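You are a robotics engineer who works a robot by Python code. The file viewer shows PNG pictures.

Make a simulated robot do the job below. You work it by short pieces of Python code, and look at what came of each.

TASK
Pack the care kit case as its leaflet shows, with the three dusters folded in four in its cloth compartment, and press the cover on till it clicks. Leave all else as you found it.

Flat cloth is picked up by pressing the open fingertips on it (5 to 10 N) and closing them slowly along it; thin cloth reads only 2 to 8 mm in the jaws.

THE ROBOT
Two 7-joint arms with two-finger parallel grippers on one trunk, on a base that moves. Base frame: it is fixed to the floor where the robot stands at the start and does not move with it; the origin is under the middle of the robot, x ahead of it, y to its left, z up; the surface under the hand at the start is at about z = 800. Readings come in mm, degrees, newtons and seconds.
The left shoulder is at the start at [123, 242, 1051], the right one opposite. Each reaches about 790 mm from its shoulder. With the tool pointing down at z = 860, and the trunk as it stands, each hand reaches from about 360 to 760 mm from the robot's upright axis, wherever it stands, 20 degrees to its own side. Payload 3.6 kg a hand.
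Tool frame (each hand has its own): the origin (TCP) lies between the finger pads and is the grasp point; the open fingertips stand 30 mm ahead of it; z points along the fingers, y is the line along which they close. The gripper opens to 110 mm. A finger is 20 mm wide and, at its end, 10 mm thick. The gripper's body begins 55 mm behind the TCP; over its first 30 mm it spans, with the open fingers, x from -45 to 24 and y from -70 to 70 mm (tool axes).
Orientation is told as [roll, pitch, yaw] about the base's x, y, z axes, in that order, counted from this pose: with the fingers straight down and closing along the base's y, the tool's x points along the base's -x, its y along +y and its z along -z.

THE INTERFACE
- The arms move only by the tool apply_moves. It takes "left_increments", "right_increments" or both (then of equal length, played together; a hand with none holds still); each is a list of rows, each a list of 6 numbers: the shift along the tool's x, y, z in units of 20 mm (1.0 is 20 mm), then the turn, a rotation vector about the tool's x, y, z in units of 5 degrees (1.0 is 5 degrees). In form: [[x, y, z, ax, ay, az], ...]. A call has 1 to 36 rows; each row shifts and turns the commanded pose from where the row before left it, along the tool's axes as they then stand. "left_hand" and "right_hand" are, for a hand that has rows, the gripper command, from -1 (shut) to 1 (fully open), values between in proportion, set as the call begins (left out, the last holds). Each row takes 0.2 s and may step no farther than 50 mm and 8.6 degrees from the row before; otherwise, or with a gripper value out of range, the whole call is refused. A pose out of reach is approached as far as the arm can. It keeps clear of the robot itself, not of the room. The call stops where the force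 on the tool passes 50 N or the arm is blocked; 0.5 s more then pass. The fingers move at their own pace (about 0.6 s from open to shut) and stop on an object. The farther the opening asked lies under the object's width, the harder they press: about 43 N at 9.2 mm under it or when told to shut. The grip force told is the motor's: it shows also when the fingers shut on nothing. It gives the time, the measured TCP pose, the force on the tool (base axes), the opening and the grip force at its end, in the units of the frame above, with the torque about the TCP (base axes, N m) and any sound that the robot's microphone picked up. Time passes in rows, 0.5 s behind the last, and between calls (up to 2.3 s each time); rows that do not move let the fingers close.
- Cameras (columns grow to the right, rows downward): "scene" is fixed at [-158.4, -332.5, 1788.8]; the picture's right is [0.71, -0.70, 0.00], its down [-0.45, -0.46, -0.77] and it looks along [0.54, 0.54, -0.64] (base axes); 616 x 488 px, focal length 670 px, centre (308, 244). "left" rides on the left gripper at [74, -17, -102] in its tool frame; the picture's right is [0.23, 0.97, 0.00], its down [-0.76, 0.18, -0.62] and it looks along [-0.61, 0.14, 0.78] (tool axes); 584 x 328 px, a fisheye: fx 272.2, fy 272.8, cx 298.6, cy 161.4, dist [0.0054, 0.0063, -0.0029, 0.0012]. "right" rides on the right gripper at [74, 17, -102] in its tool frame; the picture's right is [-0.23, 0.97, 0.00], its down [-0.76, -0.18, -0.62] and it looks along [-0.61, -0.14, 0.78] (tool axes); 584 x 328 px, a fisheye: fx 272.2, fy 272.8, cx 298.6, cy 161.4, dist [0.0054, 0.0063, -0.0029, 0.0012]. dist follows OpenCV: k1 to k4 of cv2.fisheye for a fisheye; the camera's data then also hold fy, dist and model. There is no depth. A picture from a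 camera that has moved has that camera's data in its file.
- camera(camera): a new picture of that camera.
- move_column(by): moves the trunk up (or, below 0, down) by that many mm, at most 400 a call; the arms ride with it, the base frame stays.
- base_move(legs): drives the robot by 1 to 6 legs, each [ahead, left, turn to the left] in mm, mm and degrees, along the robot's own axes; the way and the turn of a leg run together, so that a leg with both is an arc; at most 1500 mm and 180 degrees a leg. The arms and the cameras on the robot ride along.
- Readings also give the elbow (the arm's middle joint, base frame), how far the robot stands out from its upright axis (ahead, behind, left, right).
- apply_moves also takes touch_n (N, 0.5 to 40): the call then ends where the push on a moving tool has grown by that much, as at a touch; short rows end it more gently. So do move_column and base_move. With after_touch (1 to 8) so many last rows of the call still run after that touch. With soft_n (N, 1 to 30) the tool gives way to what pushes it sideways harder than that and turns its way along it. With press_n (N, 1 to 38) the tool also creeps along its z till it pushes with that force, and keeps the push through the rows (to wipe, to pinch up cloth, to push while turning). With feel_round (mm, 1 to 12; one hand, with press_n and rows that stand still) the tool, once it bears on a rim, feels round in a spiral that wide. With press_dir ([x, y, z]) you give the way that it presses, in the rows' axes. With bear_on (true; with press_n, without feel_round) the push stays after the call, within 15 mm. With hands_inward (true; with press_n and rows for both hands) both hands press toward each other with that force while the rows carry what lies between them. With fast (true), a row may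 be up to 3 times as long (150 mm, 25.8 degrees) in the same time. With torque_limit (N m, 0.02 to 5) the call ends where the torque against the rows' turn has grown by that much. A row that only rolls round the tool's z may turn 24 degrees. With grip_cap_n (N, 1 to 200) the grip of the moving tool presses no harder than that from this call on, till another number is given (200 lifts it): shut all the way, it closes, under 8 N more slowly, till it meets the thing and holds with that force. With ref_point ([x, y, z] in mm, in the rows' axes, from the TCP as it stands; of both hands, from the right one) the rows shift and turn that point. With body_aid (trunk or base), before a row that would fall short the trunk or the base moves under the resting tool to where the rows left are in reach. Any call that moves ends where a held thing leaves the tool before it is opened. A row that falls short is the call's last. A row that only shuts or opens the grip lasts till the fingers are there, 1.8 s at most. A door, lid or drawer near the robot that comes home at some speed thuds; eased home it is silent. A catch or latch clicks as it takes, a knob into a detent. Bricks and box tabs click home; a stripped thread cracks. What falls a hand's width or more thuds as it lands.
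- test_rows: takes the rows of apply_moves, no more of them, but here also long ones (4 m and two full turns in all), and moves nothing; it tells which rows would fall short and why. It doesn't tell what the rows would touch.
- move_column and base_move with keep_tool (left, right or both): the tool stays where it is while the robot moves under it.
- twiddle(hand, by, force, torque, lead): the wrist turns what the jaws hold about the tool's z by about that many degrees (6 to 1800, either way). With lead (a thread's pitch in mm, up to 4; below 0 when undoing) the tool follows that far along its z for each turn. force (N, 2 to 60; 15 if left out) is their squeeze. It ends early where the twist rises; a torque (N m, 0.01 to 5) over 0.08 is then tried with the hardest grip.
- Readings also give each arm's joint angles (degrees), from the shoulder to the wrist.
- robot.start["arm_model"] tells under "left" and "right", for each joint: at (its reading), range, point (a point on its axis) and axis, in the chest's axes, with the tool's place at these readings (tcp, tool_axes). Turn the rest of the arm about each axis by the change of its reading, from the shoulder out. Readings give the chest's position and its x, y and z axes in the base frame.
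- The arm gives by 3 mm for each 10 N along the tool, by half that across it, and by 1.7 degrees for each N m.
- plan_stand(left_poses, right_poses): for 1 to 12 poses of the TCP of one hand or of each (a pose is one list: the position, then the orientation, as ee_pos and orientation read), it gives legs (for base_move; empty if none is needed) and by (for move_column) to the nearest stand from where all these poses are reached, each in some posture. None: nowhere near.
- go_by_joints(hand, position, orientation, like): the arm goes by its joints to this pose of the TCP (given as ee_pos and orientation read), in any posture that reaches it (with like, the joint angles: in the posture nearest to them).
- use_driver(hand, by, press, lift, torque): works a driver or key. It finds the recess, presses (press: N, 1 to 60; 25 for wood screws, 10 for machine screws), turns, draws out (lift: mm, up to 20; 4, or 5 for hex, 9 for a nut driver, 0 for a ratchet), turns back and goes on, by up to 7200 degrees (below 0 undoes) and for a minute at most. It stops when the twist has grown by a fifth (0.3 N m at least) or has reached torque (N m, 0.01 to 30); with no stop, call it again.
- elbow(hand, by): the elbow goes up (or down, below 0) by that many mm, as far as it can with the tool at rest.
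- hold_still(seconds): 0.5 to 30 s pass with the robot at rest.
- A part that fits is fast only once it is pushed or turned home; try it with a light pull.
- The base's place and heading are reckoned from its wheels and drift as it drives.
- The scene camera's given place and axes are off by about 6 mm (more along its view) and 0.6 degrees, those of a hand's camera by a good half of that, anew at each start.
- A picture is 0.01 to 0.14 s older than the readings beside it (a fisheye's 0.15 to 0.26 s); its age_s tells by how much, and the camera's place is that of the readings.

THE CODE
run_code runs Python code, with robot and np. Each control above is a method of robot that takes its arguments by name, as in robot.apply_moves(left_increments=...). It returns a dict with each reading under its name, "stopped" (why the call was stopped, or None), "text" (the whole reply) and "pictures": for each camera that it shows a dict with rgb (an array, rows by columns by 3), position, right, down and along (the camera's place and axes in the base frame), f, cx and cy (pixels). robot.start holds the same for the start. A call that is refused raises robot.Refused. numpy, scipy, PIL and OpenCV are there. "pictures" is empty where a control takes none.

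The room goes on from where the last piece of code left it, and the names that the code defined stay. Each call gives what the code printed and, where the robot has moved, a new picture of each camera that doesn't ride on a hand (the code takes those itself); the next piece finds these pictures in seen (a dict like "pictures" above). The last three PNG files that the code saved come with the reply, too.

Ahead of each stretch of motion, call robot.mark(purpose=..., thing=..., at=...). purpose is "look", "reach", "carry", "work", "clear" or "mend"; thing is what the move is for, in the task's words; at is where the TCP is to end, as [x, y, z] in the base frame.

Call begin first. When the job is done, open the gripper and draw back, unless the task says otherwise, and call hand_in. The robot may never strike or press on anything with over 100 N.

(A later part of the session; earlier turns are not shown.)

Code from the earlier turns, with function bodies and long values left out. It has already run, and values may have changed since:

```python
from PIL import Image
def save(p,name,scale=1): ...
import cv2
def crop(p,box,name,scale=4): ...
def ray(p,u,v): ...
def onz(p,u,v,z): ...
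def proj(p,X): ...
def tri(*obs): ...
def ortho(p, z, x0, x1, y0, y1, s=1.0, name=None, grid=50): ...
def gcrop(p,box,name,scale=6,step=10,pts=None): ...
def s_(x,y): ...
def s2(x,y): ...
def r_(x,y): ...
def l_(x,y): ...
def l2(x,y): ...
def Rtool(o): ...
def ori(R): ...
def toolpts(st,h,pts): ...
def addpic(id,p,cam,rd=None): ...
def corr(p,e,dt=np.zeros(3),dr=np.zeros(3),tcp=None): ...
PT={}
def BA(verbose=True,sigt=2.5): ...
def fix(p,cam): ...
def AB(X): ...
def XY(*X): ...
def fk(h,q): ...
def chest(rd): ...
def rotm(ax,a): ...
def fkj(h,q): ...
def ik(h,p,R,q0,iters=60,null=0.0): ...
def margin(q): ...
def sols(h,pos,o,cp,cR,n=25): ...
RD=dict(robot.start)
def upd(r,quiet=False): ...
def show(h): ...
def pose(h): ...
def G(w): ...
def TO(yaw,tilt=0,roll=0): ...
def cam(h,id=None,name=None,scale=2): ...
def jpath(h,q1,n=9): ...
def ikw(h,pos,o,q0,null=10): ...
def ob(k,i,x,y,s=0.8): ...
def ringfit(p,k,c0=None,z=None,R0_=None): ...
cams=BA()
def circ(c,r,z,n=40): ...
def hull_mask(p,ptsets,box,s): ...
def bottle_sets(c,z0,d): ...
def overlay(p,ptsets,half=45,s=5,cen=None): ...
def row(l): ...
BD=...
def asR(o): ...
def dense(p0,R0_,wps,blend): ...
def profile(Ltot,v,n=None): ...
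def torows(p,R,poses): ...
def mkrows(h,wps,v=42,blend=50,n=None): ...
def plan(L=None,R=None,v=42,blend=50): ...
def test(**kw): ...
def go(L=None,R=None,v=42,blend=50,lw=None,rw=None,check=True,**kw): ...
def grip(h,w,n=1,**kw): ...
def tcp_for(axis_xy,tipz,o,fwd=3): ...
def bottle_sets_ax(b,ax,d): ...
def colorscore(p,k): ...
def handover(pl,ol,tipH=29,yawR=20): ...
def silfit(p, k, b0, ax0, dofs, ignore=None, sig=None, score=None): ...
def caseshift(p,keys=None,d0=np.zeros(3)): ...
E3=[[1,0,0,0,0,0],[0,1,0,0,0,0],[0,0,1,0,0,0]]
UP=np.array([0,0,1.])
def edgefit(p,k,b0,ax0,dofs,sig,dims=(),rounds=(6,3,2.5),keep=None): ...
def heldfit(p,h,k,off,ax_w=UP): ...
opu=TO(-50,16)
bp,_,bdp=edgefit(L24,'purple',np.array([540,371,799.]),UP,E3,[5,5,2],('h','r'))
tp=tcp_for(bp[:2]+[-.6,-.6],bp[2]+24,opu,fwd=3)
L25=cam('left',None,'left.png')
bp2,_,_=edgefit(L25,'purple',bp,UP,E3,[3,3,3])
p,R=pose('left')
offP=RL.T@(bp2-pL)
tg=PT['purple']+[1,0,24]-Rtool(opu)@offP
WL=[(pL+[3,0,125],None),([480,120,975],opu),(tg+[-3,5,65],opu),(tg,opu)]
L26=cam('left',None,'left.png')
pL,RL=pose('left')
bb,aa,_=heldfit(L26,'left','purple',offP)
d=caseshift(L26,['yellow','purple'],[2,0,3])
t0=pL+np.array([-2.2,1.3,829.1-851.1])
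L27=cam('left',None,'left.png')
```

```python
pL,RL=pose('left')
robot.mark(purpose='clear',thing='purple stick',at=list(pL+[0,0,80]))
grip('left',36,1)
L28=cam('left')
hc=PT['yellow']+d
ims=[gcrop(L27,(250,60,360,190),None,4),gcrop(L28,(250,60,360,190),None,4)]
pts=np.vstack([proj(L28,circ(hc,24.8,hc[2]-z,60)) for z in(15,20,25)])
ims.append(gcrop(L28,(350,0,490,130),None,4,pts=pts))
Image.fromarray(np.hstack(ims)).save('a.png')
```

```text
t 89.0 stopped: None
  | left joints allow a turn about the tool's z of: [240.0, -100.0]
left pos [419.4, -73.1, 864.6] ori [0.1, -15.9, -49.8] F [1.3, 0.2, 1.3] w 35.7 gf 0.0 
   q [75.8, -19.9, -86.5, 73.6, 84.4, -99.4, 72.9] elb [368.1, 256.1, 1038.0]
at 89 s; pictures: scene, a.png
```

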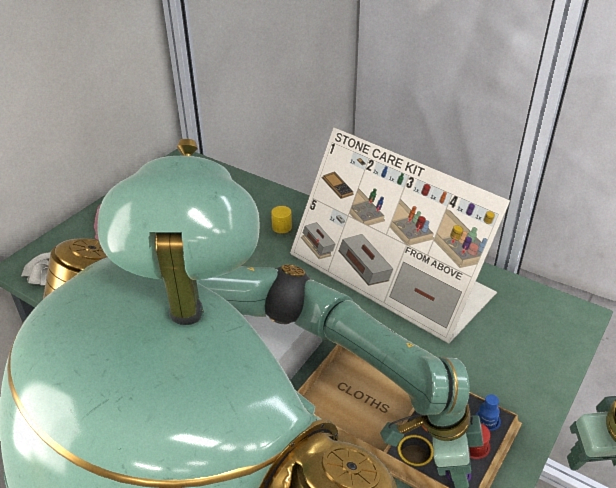

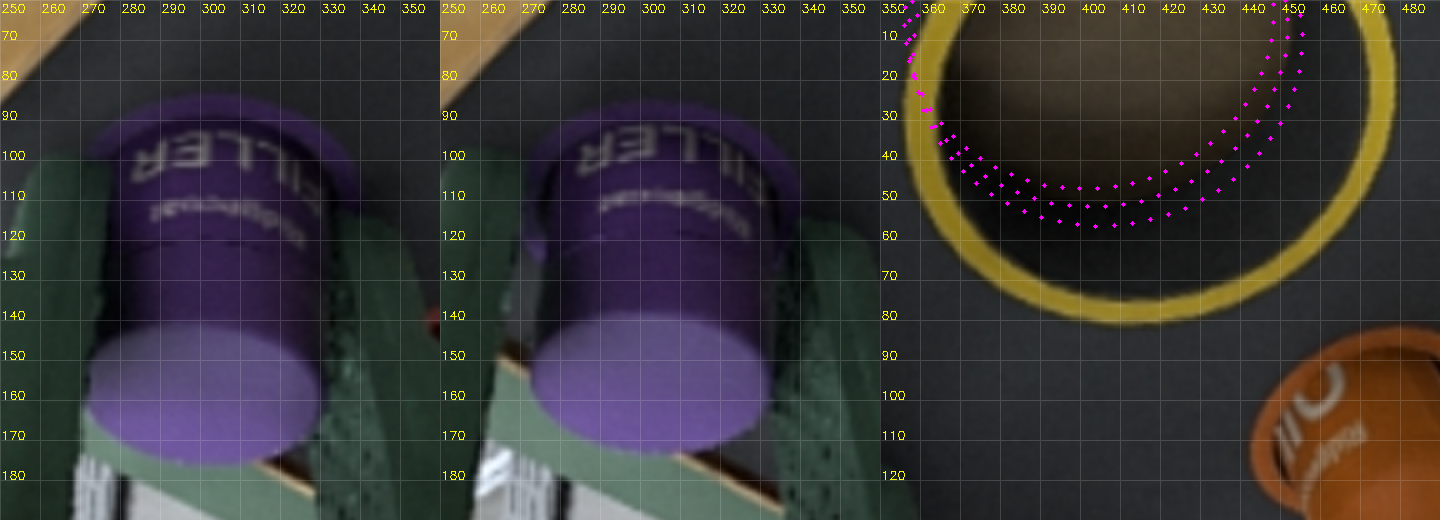

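```python
from scipy.spatial import cKDTree
def boxpts(lo,hi,st=8):
    g=[np.linspace(a,b,max(2,int((b-a)/st)+1)) for a,b in zip(lo,hi)]; X=np.stack(np.meshgrid(*g,indexing='ij'),-1).reshape(-1,3)
    on=np.any(np.isclose(X,lo)|np.isclose(X,hi),1); return X[on]
def handpts(h,w):
    s=-1 if h=='left' else 1
    pts=[boxpts([-45,-70,-85],[24,70,-55]),boxpts([-10,w/2,-55],[10,w/2+14,30]),boxpts([-10,-w/2-14,-55],[10,-w/2,30]),boxpts([52,17*s-22,-130],[102,17*s+22,-90])]
    pts+=[circ([0,0],48,z,30) for z in np.arange(-230,-85,10)]
    return np.vstack(pts)
BLc,TLc,BRc=np.array([636.5,529,798]),np.array([791,544.6,1056]),np.array([662,108,798])
LEAF=np.array([BLc+(TLc-BLc)*s+(BRc-BLc)*t for s in np.linspace(0,1,80) for t in np.linspace(0,1,100)]); LT=cKDTree(LEAF)
ql=[75,44,-63,52,83,-78,49]
for yaw in(-10,0,10,20,45,60,70):
    for tilt in(22,28):
        o=TO(yaw,tilt); t=tcp_for([694,618],798+23,o,fwd=4)
        cl=LT.query(t+handpts('left',64)@Rtool(o).T)[0].min(); q,e,m,el=ikw('left',t,o,ql); print(yaw,tilt,round(cl,1),q,e)
```

```text
-10 22 14.9 [ 69.9  41.7 -46.5  44.7  88.  -79.9   6.3] 0.0
-10 28 23.0 [ 65.2  46.4 -46.7  53.   88.1 -71.7   6.2] 0.0
0 22 11.9 [ 69.9  43.1 -50.5  48.8  85.1 -78.4  20.7] 0.0
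0 28 14.9 [ 65.9  47.8 -51.7  57.4  83.1 -69.7  22.2] 0.0
10 22 12.8 [ 70.5  43.4 -53.7  51.3  82.  -78.4  34.9] 0.0
10 28 12.8 [ 67.   48.  -55.3  60.   77.9 -70.4  38.1] 0.0
20 22 9.1 [ 71.5  42.9 -56.2  52.2  79.  -79.7  48.5] 0.0
20 28 9.2 [ 68.3  47.1 -57.9  61.   73.6 -73.   53.1] 0.0
45 22 1.0 [ 74.6  38.3 -59.8  48.1  74.  -86.6  78.7] 0.0
45 28 0.8 [ 71.7  41.2 -60.9  56.6  67.6 -84.4  85.1] 0.0
60 22 2.0 [ 76.9  33.3 -59.8  40.4  71.8 -91.   93.1] 0.0
60 28 1.7 [ 74.1  35.4 -60.5  48.6  65.8 -91.2  99.9] 0.0
70 22 5.6 [ 79.2  28.4 -59.   31.5  69.7 -92.5 100.3] 0.0
70 28 1.7 [ 76.2  30.3 -59.5  39.9  64.3 -94.3 107.5] 0.0
at 89 s; pictures: none, as the robot has not moved
```

```python
pL,RL=pose('left')
oy=TO(-10,27); ty=tcp_for([694,619],798+23,oy,fwd=5)
robot.mark(purpose='reach',thing='yellow jar',at=list(ty))
WL=[(pL+[-8,10,95],None),([490,250,1000],TO(-35,20)),([590,600,985],TO(-12,27)),(ty+[-28,5,62],oy)]
go(L=WL,v=42,blend=60)
L29=cam('left',None,'left.png')
by,_,bdy=edgefit(L29,'yellow',np.array([695,620,798.]),UP,E3,[5,5,2],('h','r'))
Image.fromarray(overlay(L29,bottle_sets_ax(by,UP,bdy),70,5)).save('a.png')
```

```text
t 94.3 stopped: None
  | left joints allow a turn about the tool's z of: [190.0, -150.0]
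left pos [657.3, 625.6, 911.0] ori [0.0, -27.1, -10.1] F [1.0, -0.2, 0.0] w 35.7 gf 0.1 
   q [68.2, 56.2, -49.8, 67.7, 94.9, -80.2, 16.9] elb [283.0, 636.1, 1067.0]
yellow n 109 med 0.25 b [692.5 617.6 797.7] {'h': np.float64(46.8), 'r': np.float64(23.9)} [-2.5 -2.4 -0.3 -0.2  0.4]
at 94 s; pictures: scene, left.png, a.png
```

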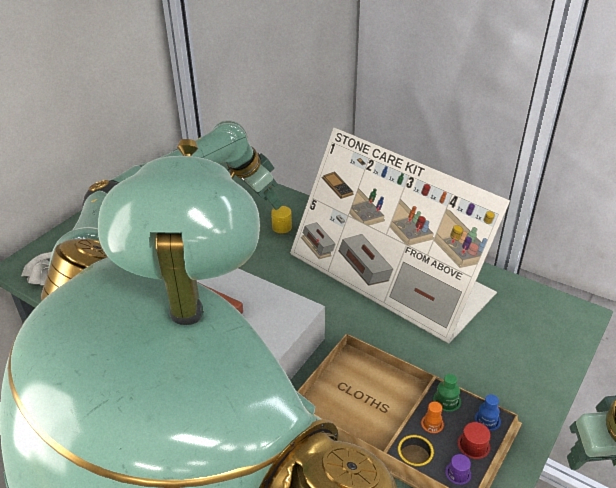

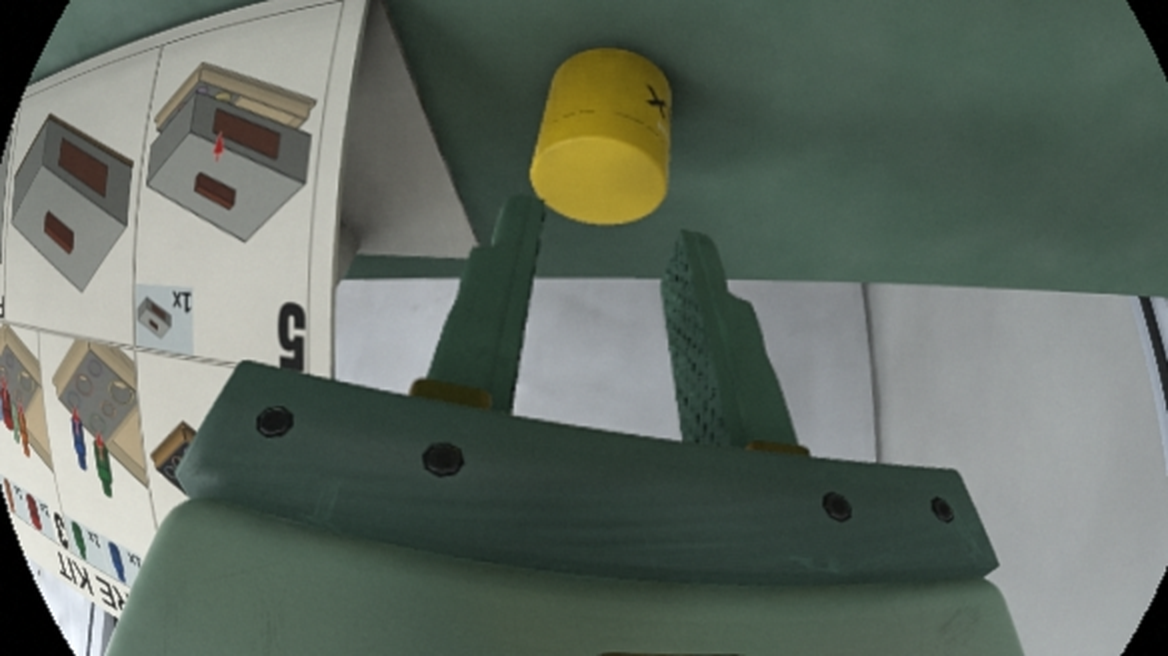

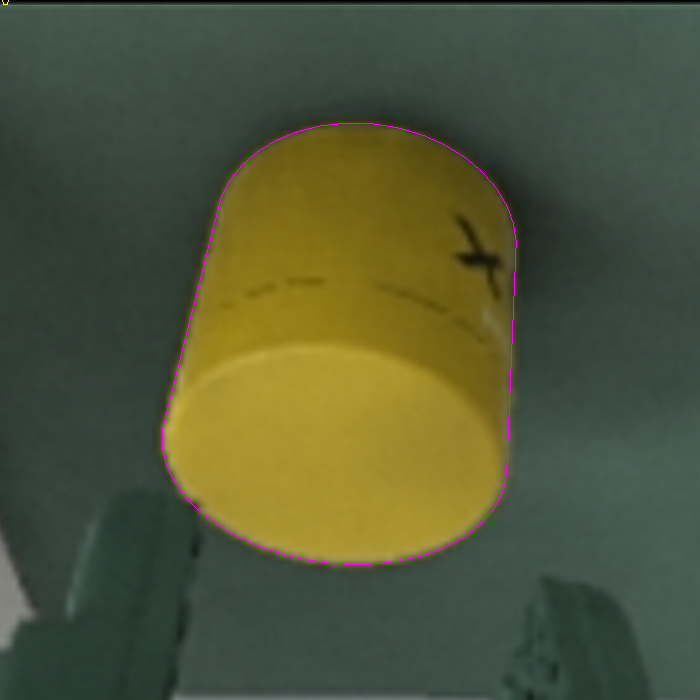

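```python
BD['yellow']=bdy
ty=tcp_for(by[:2]+[-.2,-1],by[2]+23,oy,fwd=4.5)
robot.mark(purpose='reach',thing='yellow jar',at=list(ty))
go(L=[(ty,oy)],v=14,lw=66)
L30=cam('left',None,'left.png')
by2,_,_=edgefit(L30,'yellow',by,UP,E3,[3,3,3]); p,R=pose('left'); print(R.T@(by2-p),(p+30*R[:,2]-by2))
```

```text
t 96.2 stopped: None
  | left joints allow a turn about the tool's z of: [180.0, -160.0]
left pos [683.7, 618.5, 847.6] ori [0.0, -26.9, -10.1] F [1.1, -0.3, -0.4] w 65.7 gf 0.0 
   q [66.8, 46.9, -49.9, 53.0, 89.8, -72.1, 7.2] elb [312.1, 602.0, 1042.1]
yellow n 162 med 0.25 b [691.9 618.7 796.5] {} [-0.6  1.1 -1.2]
[16.   1.6 49.2] [ 5.2 -2.6 24.3]
at 96 s; pictures: scene, left.png
```

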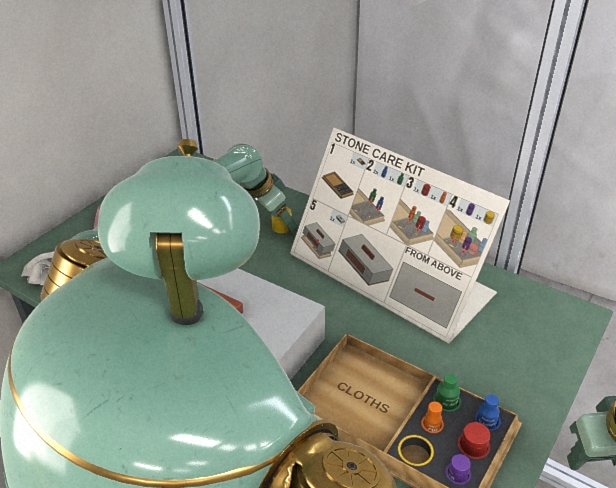

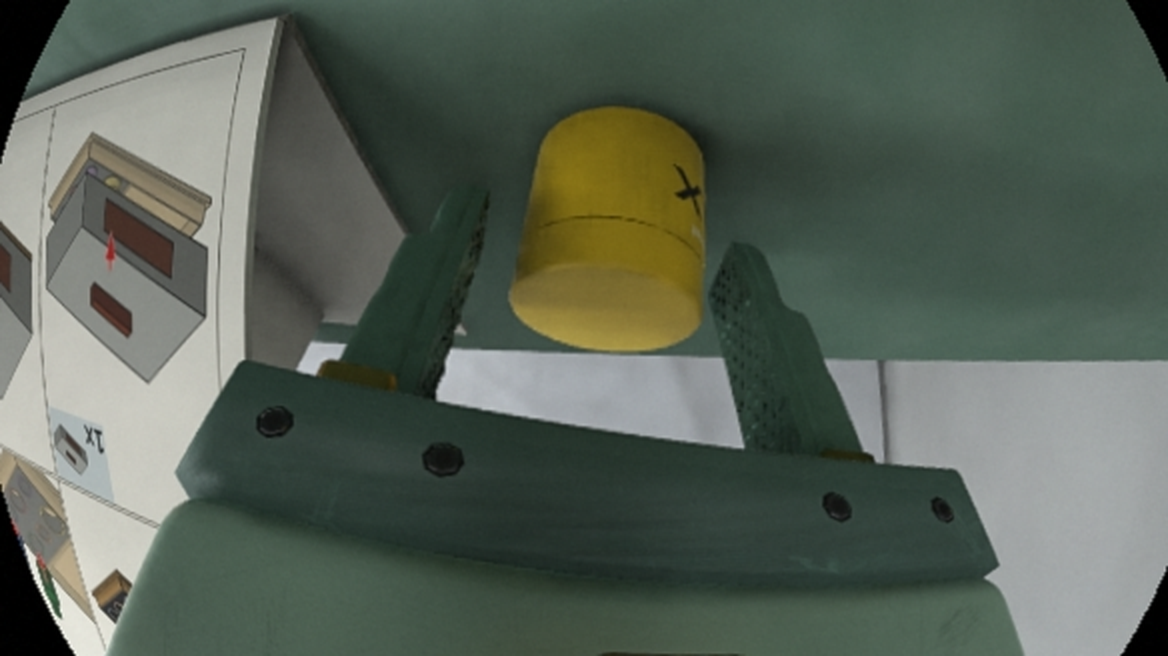

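```python
grip('left',0,3)
pL,RL=pose('left'); offY=RL.T@(by2-pL)
op=TO(-42,27); tg=PT['yellow']+[1,0,24]-Rtool(op)@offY
WL=[(pL+[-70,0,105],None),([520,400,1000],TO(-25,27)),([430,130,990],op),(tg+[-5,10,55],op),(tg,op)]
robot.mark(purpose='carry',thing='yellow jar',at=list(tg+[0,0,-40]))
go(L=WL,v=42,blend=60)
L31=cam('left',None,'left.png')
pL,RL=pose('left')
bb,aa,_=edgefit(L31,'yellow',pL+RL@offY,UP,[[*RL[:,i],0,0,0] for i in range(3)],[2,2,2],rounds=(4,2.5)); print(RL.T@(bb-pL))
d=caseshift(L31,['yellow'],[1,0,2]); print(d,PT['yellow']+d)
Image.fromarray(overlay(L31,bottle_sets_ax(bb,aa,BD['yellow']),90,4)).save('a.png')
```

```text
t 97.1 stopped: None
  | left joints allow a turn about the tool's z of: [180.0, -160.0]
left pos [684.2, 618.5, 847.1] ori [0.0, -26.7, -10.1] F [1.0, -0.3, -0.5] w 45.6 gf 43.3 
   q [67.0, 46.7, -49.9, 52.7, 89.8, -72.3, 7.0] elb [313.1, 601.2, 1041.8]
t 102.2 stopped: None
  | left joints allow a turn about the tool's z of: [270.0, -90.0]
left pos [403.5, -0.2, 901.8] ori [0.5, -27.3, -42.1] F [1.6, -0.7, -0.8] w 45.6 gf 42.6 
   q [76.1, -4.0, -86.6, 105.3, 77.5, -107.7, 96.8] elb [392.2, 338.1, 1028.0]
yellow n 156 med 0.23 b [410.   -3.5 853.4] {} [ 0.  -0.  -2.3]
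[16.   1.5 46.2]
{'yellow': (array([410.6,  -2.6, 832.6]), np.float64(26.9), 37)} res [ 0. -0.  0.]
[2.1 0.2 4.3] [410.6  -2.6 832.6]
at 102 s; pictures: scene, left.png, a.png
```

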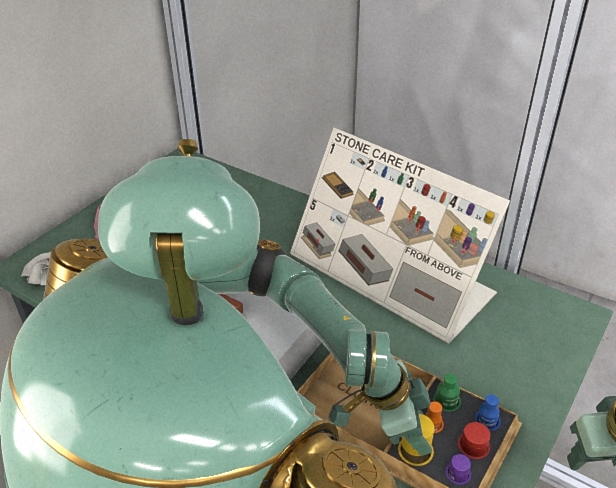

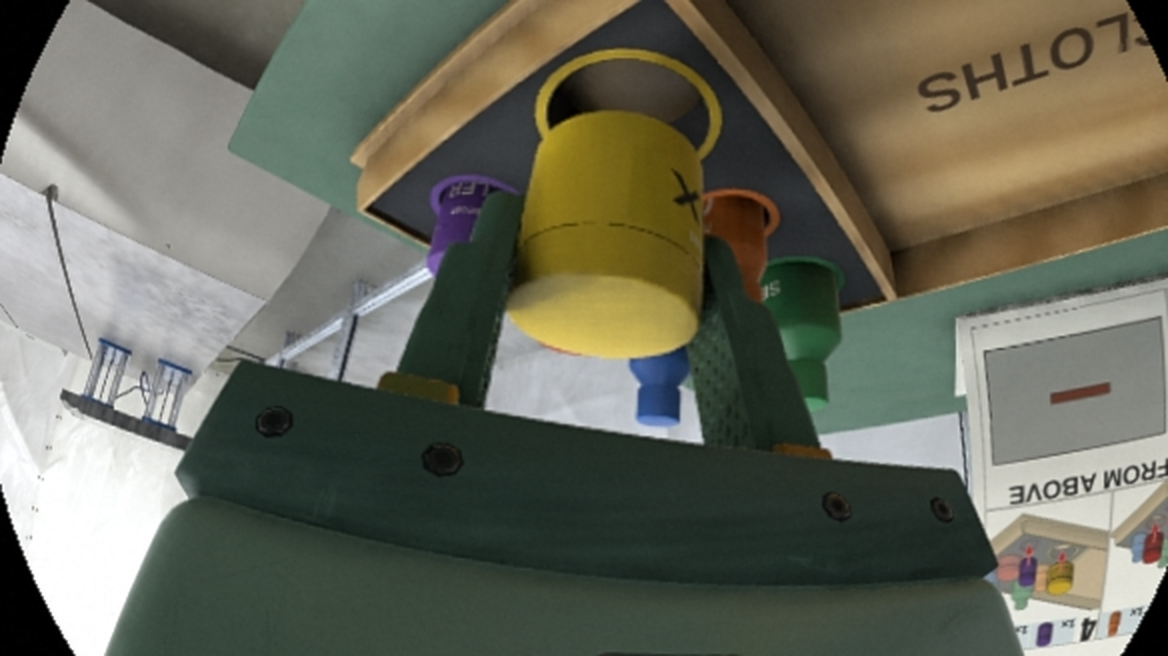

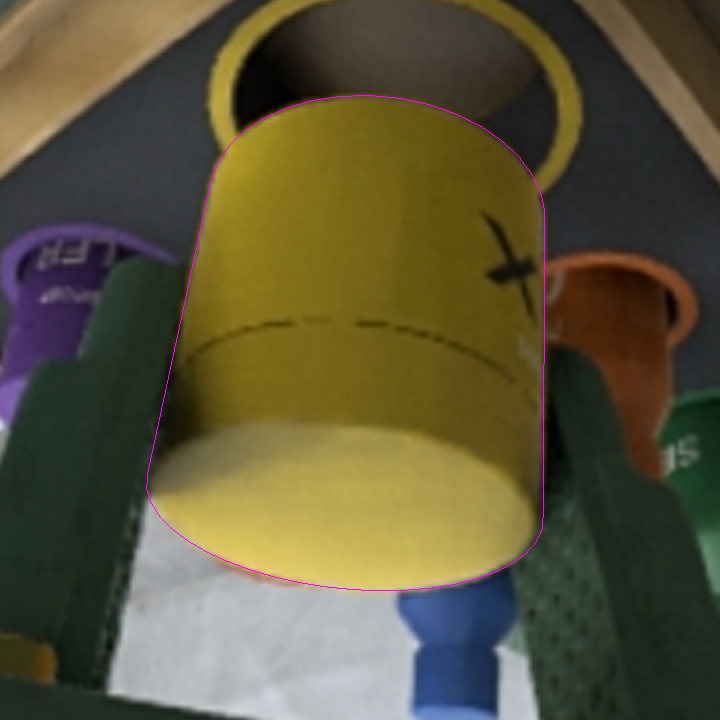

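```python
t0=pL+np.array([1.3,0.3,832.6-854])
robot.mark(purpose='carry',thing='yellow jar',at=list(t0+[0,0,-14]))
r=go(L=[(t0+[0,0,8],None),(t0+[0,0,-14],None)],v=7,blend=8,touch_n=7)
L32=cam('left',None,'left.png'); print(t0)
```

```text
t 104.2 stopped: None
  | left joints allow a turn about the tool's z of: [280.0, -100.0]
left pos [405.0, 0.3, 866.4] ori [0.5, -27.3, -42.1] F [1.1, -0.7, -0.8] w 45.6 gf 43.1 
   q [72.3, -3.3, -89.3, 102.9, 71.2, -103.2, 93.6] elb [383.0, 342.1, 1007.9]
[404.8   0.1 880.4]
at 104 s; pictures: scene, left.png
```

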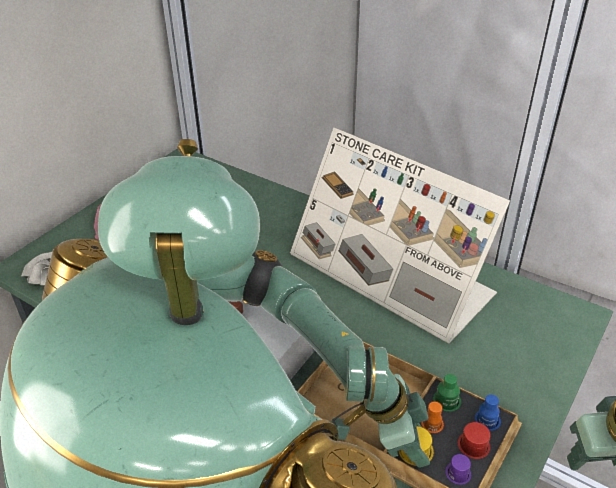

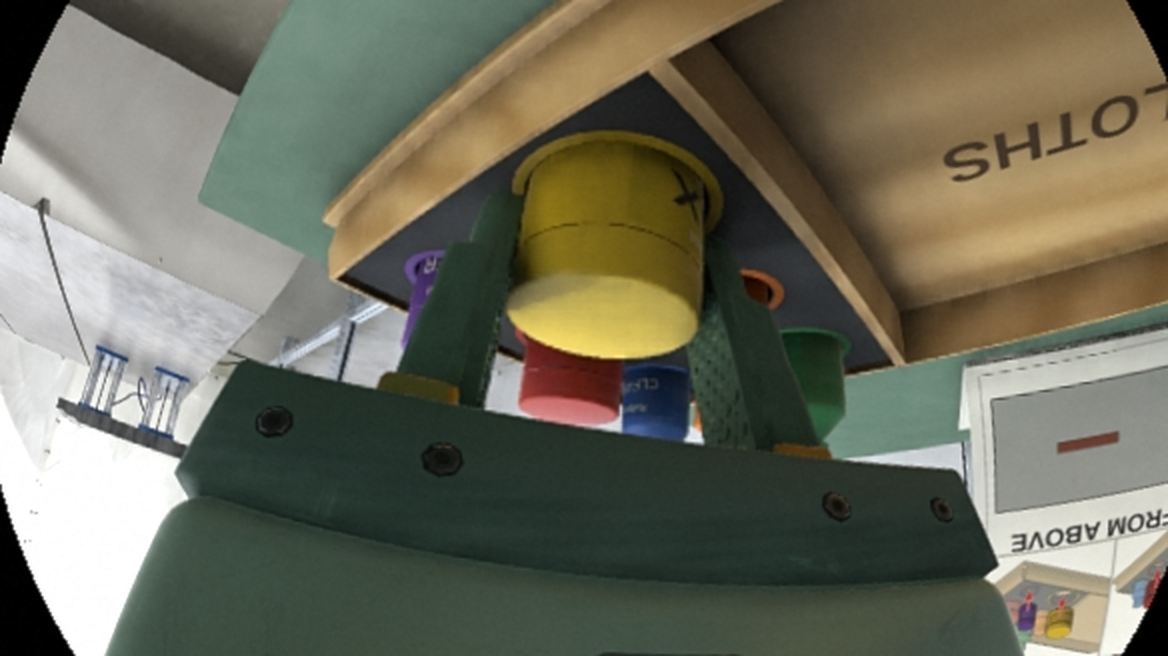

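```python
pL,RL=pose('left')
robot.mark(purpose='clear',thing='yellow jar',at=list(pL+[-20,20,90]))
grip('left',53,1)
oc=TO(-77.7,0); tc=np.array([368,450,886+3+30.])
robot.mark(purpose='reach',thing='cover',at=list(tc))
WL=[(pL+[-22,22,95],None),([385,280,1010],TO(-60,12)),(tc+[0,0,75],oc)]
go(L=WL,v=40,blend=60)
L33=cam('left','L33','left.png')
def orthoAB(p,z,a0,a1,b0,b1,s=1.0,name=None,grid=50,pts=None):
    xs=np.arange(a1,a0,-1/s); ys=np.arange(b1,b0,-1/s); Y,X=np.meshgrid(ys,xs)
    uv=proj(p,XY(np.stack([X,Y,np.full_like(X,z)],-1))).astype(np.float32)
    im=cv2.remap(p['rgb'],uv[...,0],uv[...,1],cv2.INTER_CUBIC); ov=im.copy()
    for x in np.arange(np.ceil(a0/grid)*grid,a1,grid):
        r=int(round((a1-x)*s)); cv2.line(ov,(0,r),(im.shape[1],r),(255,255,255),1)
    for y in np.arange(np.ceil(b0/grid)*grid,b1,grid):
        c=int(round((b1-y)*s)); cv2.line(ov,(c,0),(c,im.shape[0]),(255,255,255),1)
    im=cv2.addWeighted(im,0.8,ov,0.2,0)
    for x in np.arange(np.ceil(a0/grid)*grid,a1,grid): cv2.putText(im,str(int(x)),(2,int((a1-x)*s)-2),0,0.4,(255,255,0),1)
    for y in np.arange(np.ceil(b0/grid)*grid,b1,grid): cv2.putText(im,str(int(y)),(int((b1-y)*s)+2,12),0,0.4,(255,255,0),1)
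    if pts is not None:
        for q in pts: cv2.circle(im,(int((b1-q[1])*s),int((a1-q[0])*s)),3,(255,0,0),-1)
    if name: Image.fromarray(im).save(name)
    return im
orthoAB(cams['L2'],803,250,960,350,980,1.6,'a.png'); orthoAB(L33,911,380,510,290,470,6,'b.png',10);
```

```text
t 104.7 stopped: None
  | left joints allow a turn about the tool's z of: [280.0, -100.0]
left pos [404.8, -0.6, 865.8] ori [0.5, -27.2, -42.1] F [1.2, -0.6, 0.0] w 52.8 gf 0.1 
   q [72.2, -3.4, -89.3, 102.7, 71.1, -103.1, 93.5] elb [383.0, 341.0, 1008.0]
t 108.5 stopped: None
  | left joints allow a turn about the tool's z of: [230.0, -150.0]
left pos [367.7, 451.2, 993.2] ori [-0.2, -0.3, -77.5] F [0.4, -0.3, 0.2] w 52.8 gf 0.0 
   q [77.5, 76.2, -57.9, 138.6, 138.0, -124.8, 27.7] elb [206.0, 686.8, 1129.0]
at 109 s; pictures: scene, left.png, a.png, b.png
```

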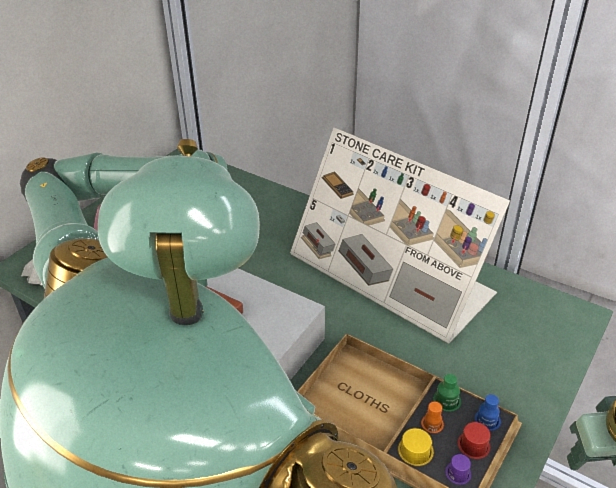

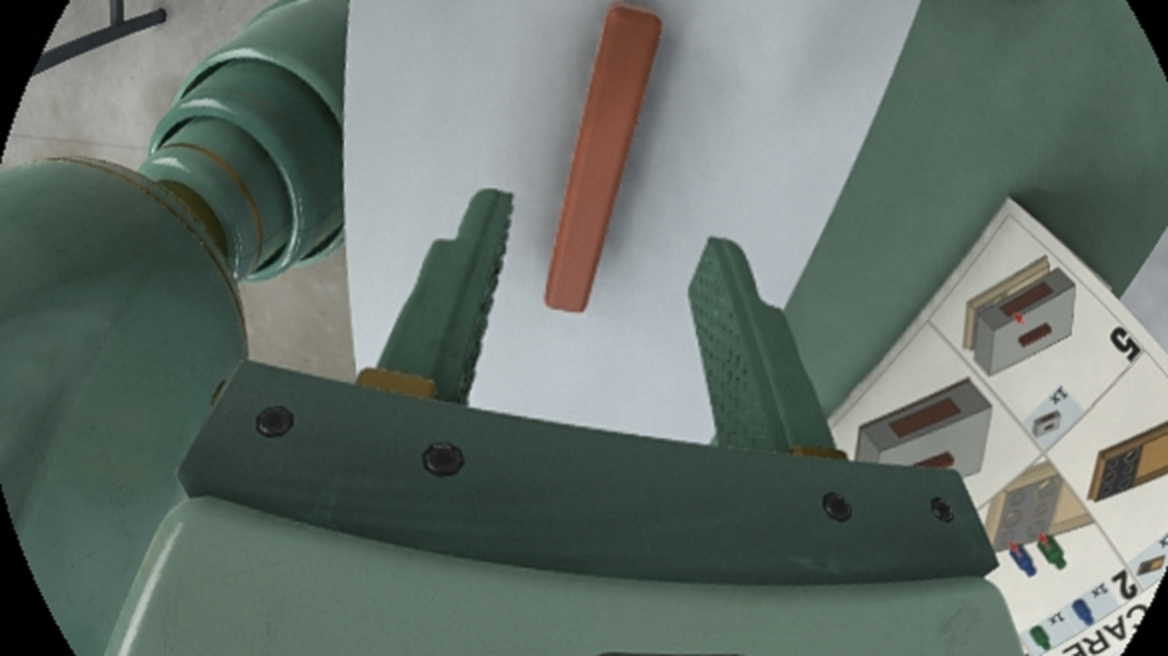

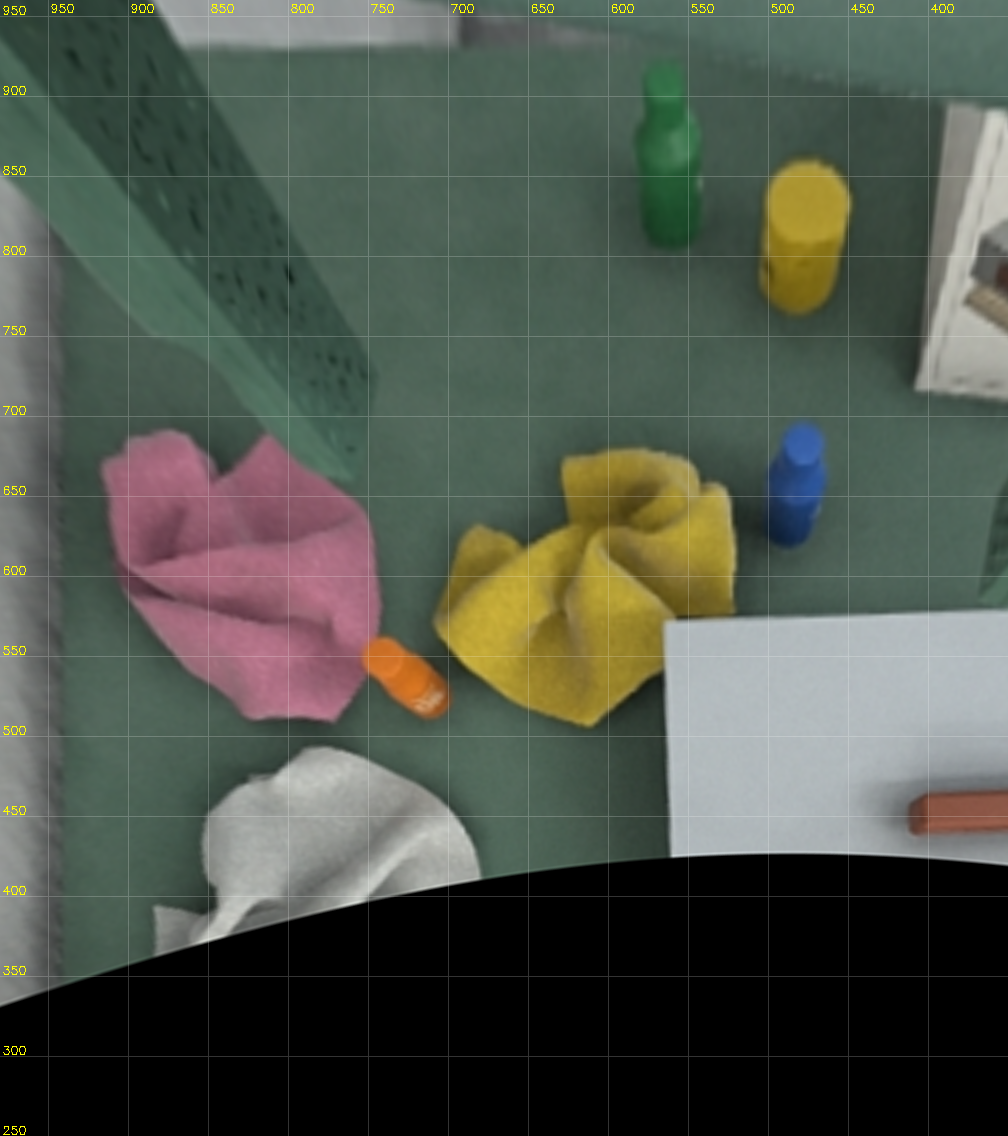

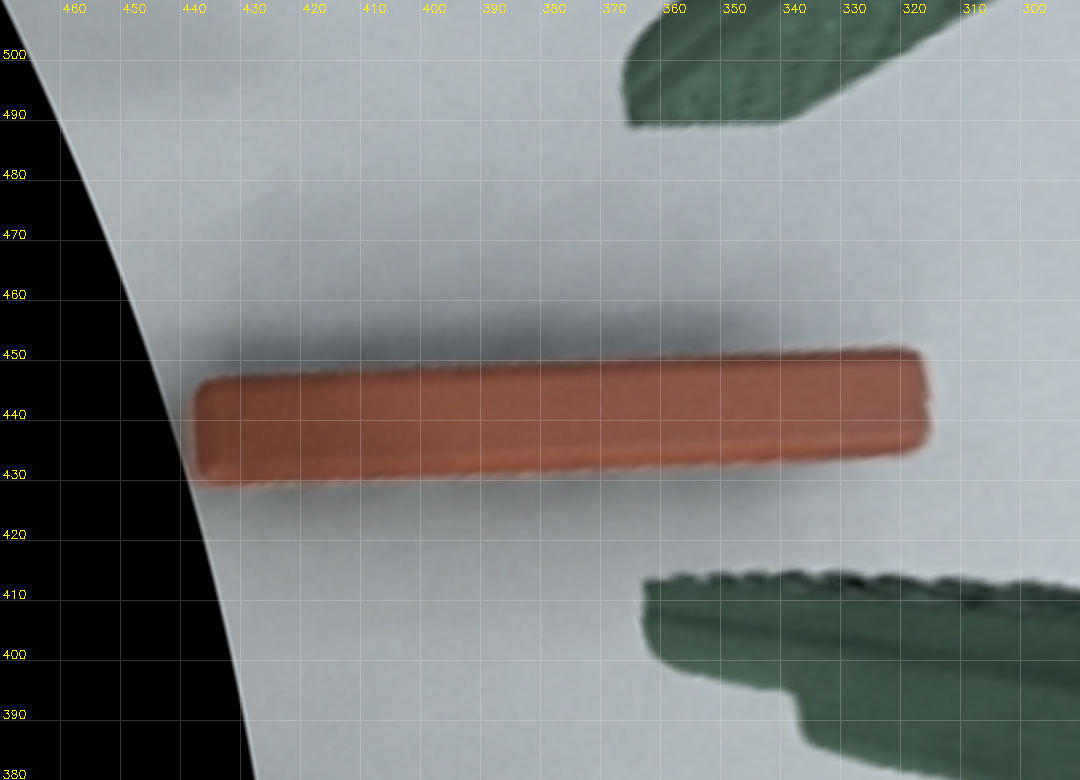

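```python
oc=TO(-77.4,0); tc=XY(440.0,377,886+3+30.)
robot.mark(purpose='reach',thing='cover',at=list(tc))
go(L=[(tc,oc)],v=22,lw=42)
L34=cam('left',None,'left.png')
grip('left',0,3)
L35=cam('left',None,'a.png')
```

```text
t 110.0 stopped: None
  | left joints allow a turn about the tool's z of: [220.0, -150.0]
left pos [365.3, 449.6, 921.6] ori [0.4, 0.1, -77.4] F [-0.2, 1.1, 8.3] w 41.7 gf 0.0 
   q [63.8, 76.2, -60.5, 139.1, 116.6, -112.6, 20.0] elb [197.9, 686.1, 1106.0]
t 111.2 stopped: None
  | left joints allow a turn about the tool's z of: [220.0, -150.0]
left pos [365.2, 449.3, 921.7] ori [0.5, 0.3, -77.2] F [-2.0, 1.1, 7.8] w 17.7 gf 42.4 
   q [64.0, 76.1, -60.6, 139.3, 116.7, -113.0, 20.7] elb [198.9, 686.0, 1105.0]
at 111 s; pictures: scene, left.png, a.png
```

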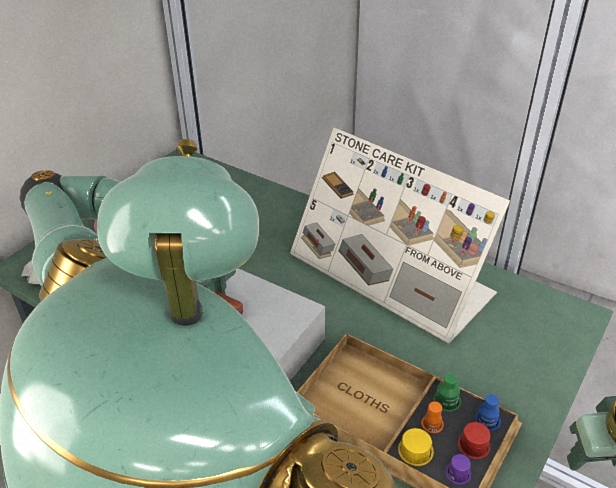

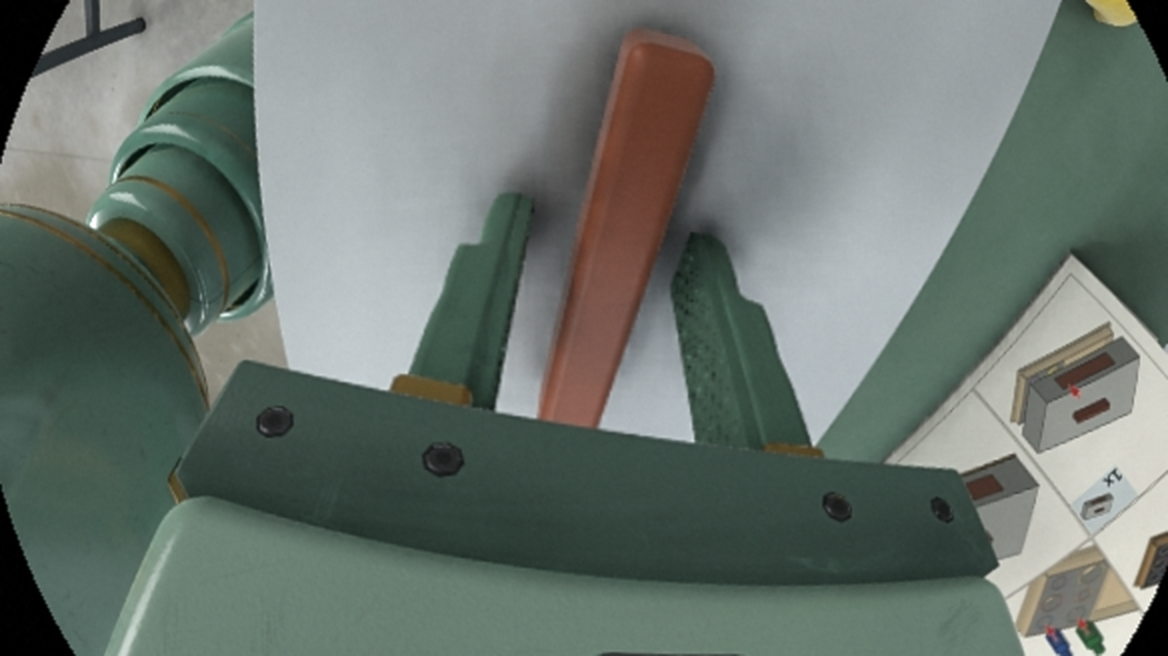

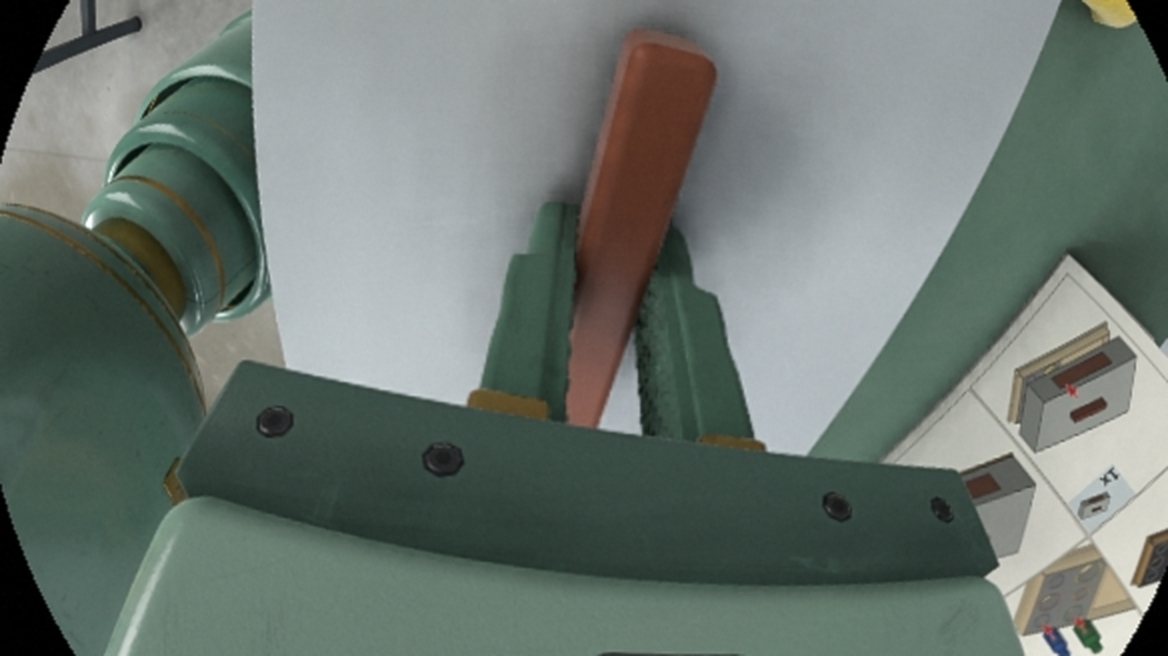

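```python
robot.mark(purpose='carry',thing='cover',at=list(XY(803,640,920)))
pL,RL=pose('left'); oc=TO(-77.4,0)
go(L=[(pL+[5,0,85],oc),(XY(545,400,1010),oc)],v=30,blend=40)
L36=cam('left',None,'left.png')
```

```text
t 113.6 stopped: None
  | left joints allow a turn about the tool's z of: [210.0, -170.0]
left pos [466.7, 491.2, 1006.4] ori [-0.4, -0.1, -77.7] F [0.1, -0.3, -5.0] w 17.7 gf 42.8 
   q [81.0, 67.2, -58.3, 114.5, 139.0, -134.1, 17.3] elb [250.0, 667.2, 1120.0]
at 114 s; pictures: scene, left.png
```

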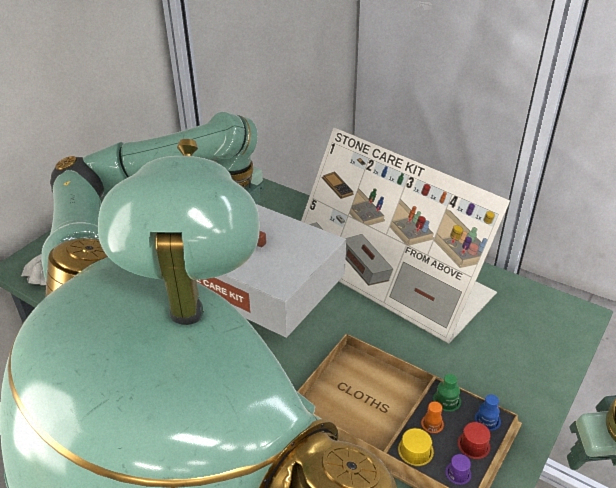

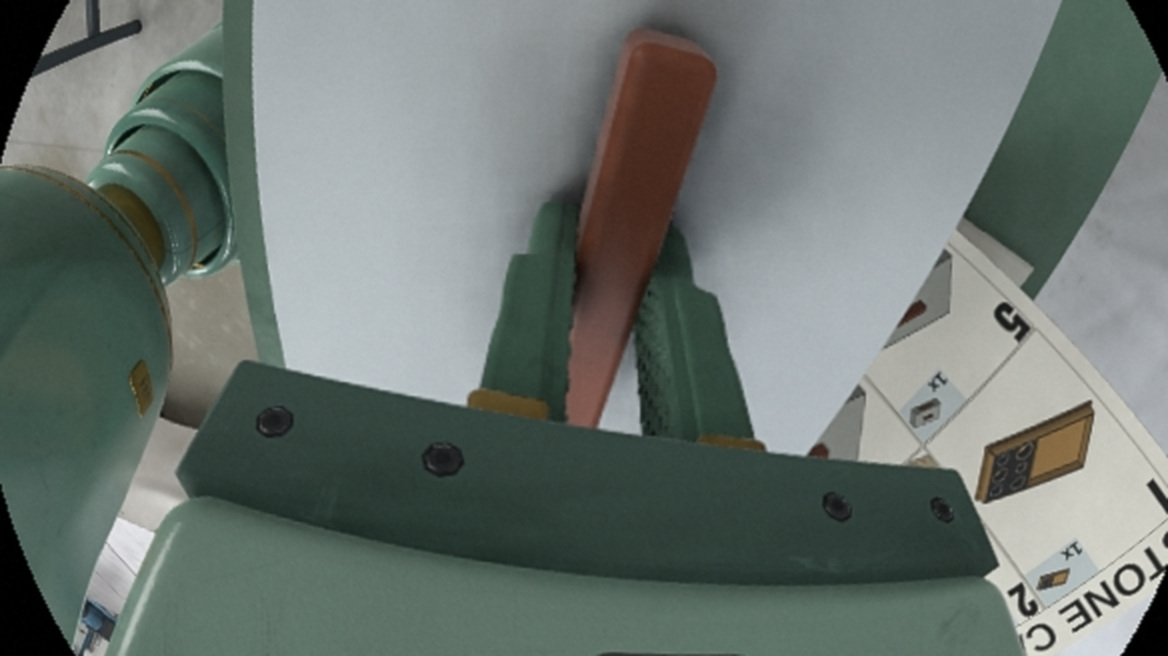

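```python
def leg_to(a,b,hd):
    x,y,h0=RD['robot x, y, heading']; t=XY(a,b,0)[:2]-[x,y]; c,s=np.cos(np.radians(h0)),np.sin(np.radians(h0))
    d=np.array([c*t[0]+s*t[1],-s*t[0]+c*t[1]]); th=np.radians(hd-h0)
    if abs(th)>1e-3: d=np.linalg.solve(np.array([[np.sin(th),-(1-np.cos(th))],[1-np.cos(th),np.sin(th)]])/th,d)
    return [float(d[0]),float(d[1]),float(hd-h0)]
def drive(a,b,hd,**kw):
    lg=leg_to(a,b,hd); r=upd(robot.base_move(legs=[lg],**kw)); x,y,h=RD['robot x, y, heading']
    print('leg',np.round(lg),'now ab',AB([x,y,0])[:2],h,'stands',RD['stands out']); show('left'); show('right'); return r
drive(75,385,-14)
pL,RL=pose('left'); oc=TO(-79.7,0)
WL=[(XY(640,640,1005),oc),(XY(803,640,1000),oc),(XY(803,640,925),oc)]
print(AB(pL)); test(L=WL)
L37=cam('left',None,'left.png'); R37=cam('right',None,'right.png')
```

```text
t 115.9 stopped: None
leg [-51. 242. -14.] now ab [ 78.2 388.9] -13.2 stands [500.0, 320.0, 590.0, 610.0]
left pos [513.4, 626.4, 1006.0] ori [-0.4, -0.1, -91.0] F [0.3, 0.1, -4.9] w 17.7 gf 42.7 
   q [81.0, 67.3, -58.3, 114.5, 139.0, -134.1, 17.3] elb [344.0, 848.0, 1120.2]
right pos [347.8, -84.8, 1000.9] ori [-0.1, -15.2, 37.1] F [0.0, -0.3, 0.0] w 48.9 gf 0.0 
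   q [78.1, 81.9, -59.9, 113.7, 127.0, -101.6, 12.2] elb [26.9, -173.0, 1139.8]
[ 617.1  524.5 1006. ]
11 rows: every row is in reach
at 116 s; pictures: scene, left.png, right.png
```

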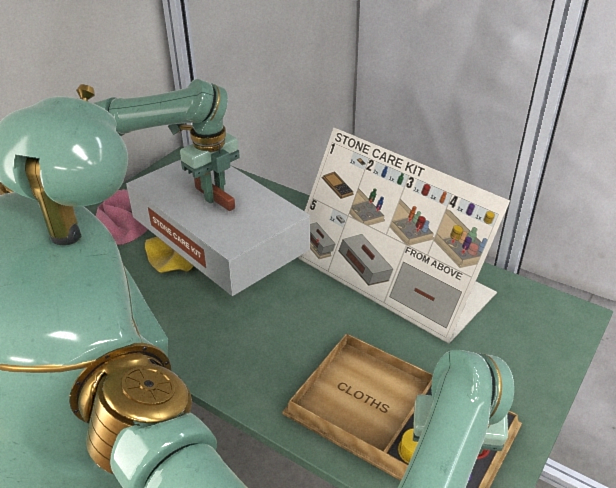

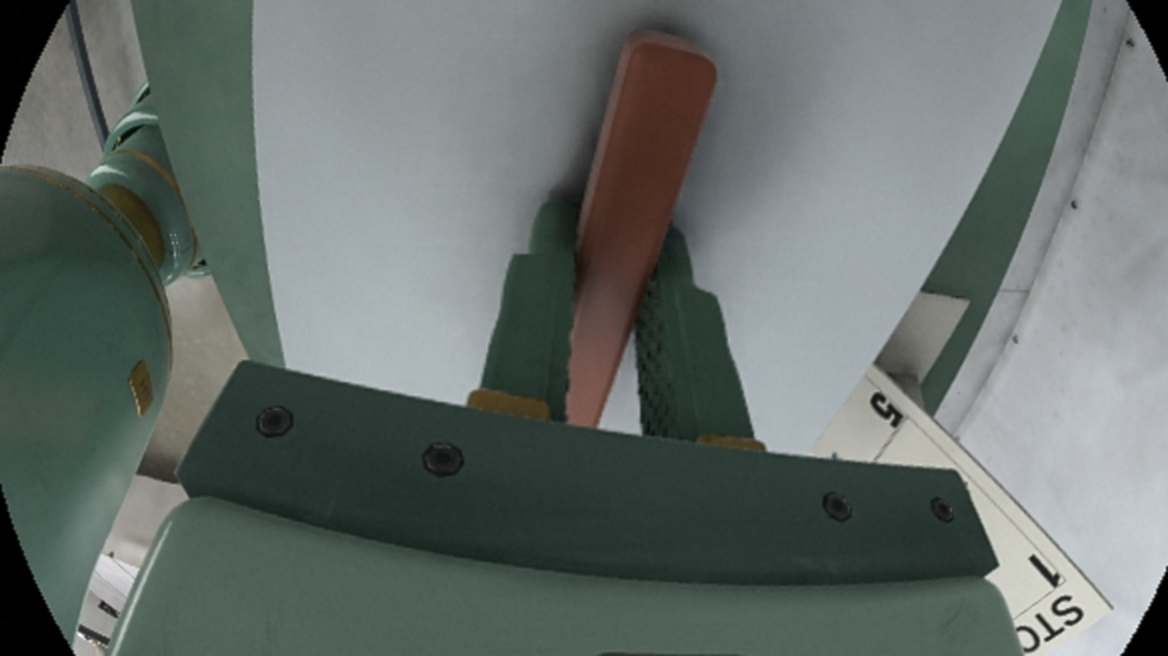

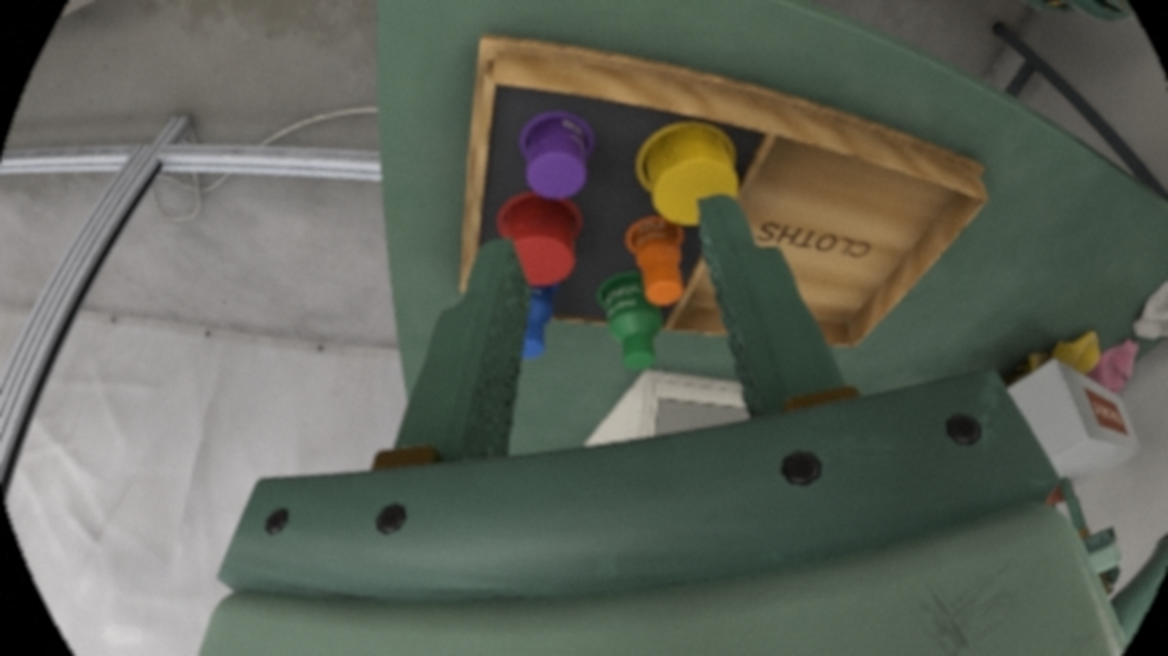

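```python
WL=[(XY(655,625,1003),oc),(XY(806,635,995),oc),(XY(808,635,938),oc)]
go(L=WL,v=32,blend=40)
L38=cam('left',None,'left.png'); S38=fix(robot.camera(camera='scene')['pictures']['scene'],'scene')
gcrop(S38,(90,110,340,300),'a.png',5,50);
```

```text
t 119.1 stopped: None
  | left joints allow a turn about the tool's z of: [140.0, -200.0]
left pos [681.4, 768.8, 938.2] ori [-0.1, -0.1, -79.5] F [-0.1, -0.4, -5.2] w 17.7 gf 43.2 
   q [77.8, 51.1, -47.9, 53.6, 108.1, -125.1, -27.2] elb [394.2, 784.9, 1090.1]
at 119 s; pictures: scene, left.png, a.png
```

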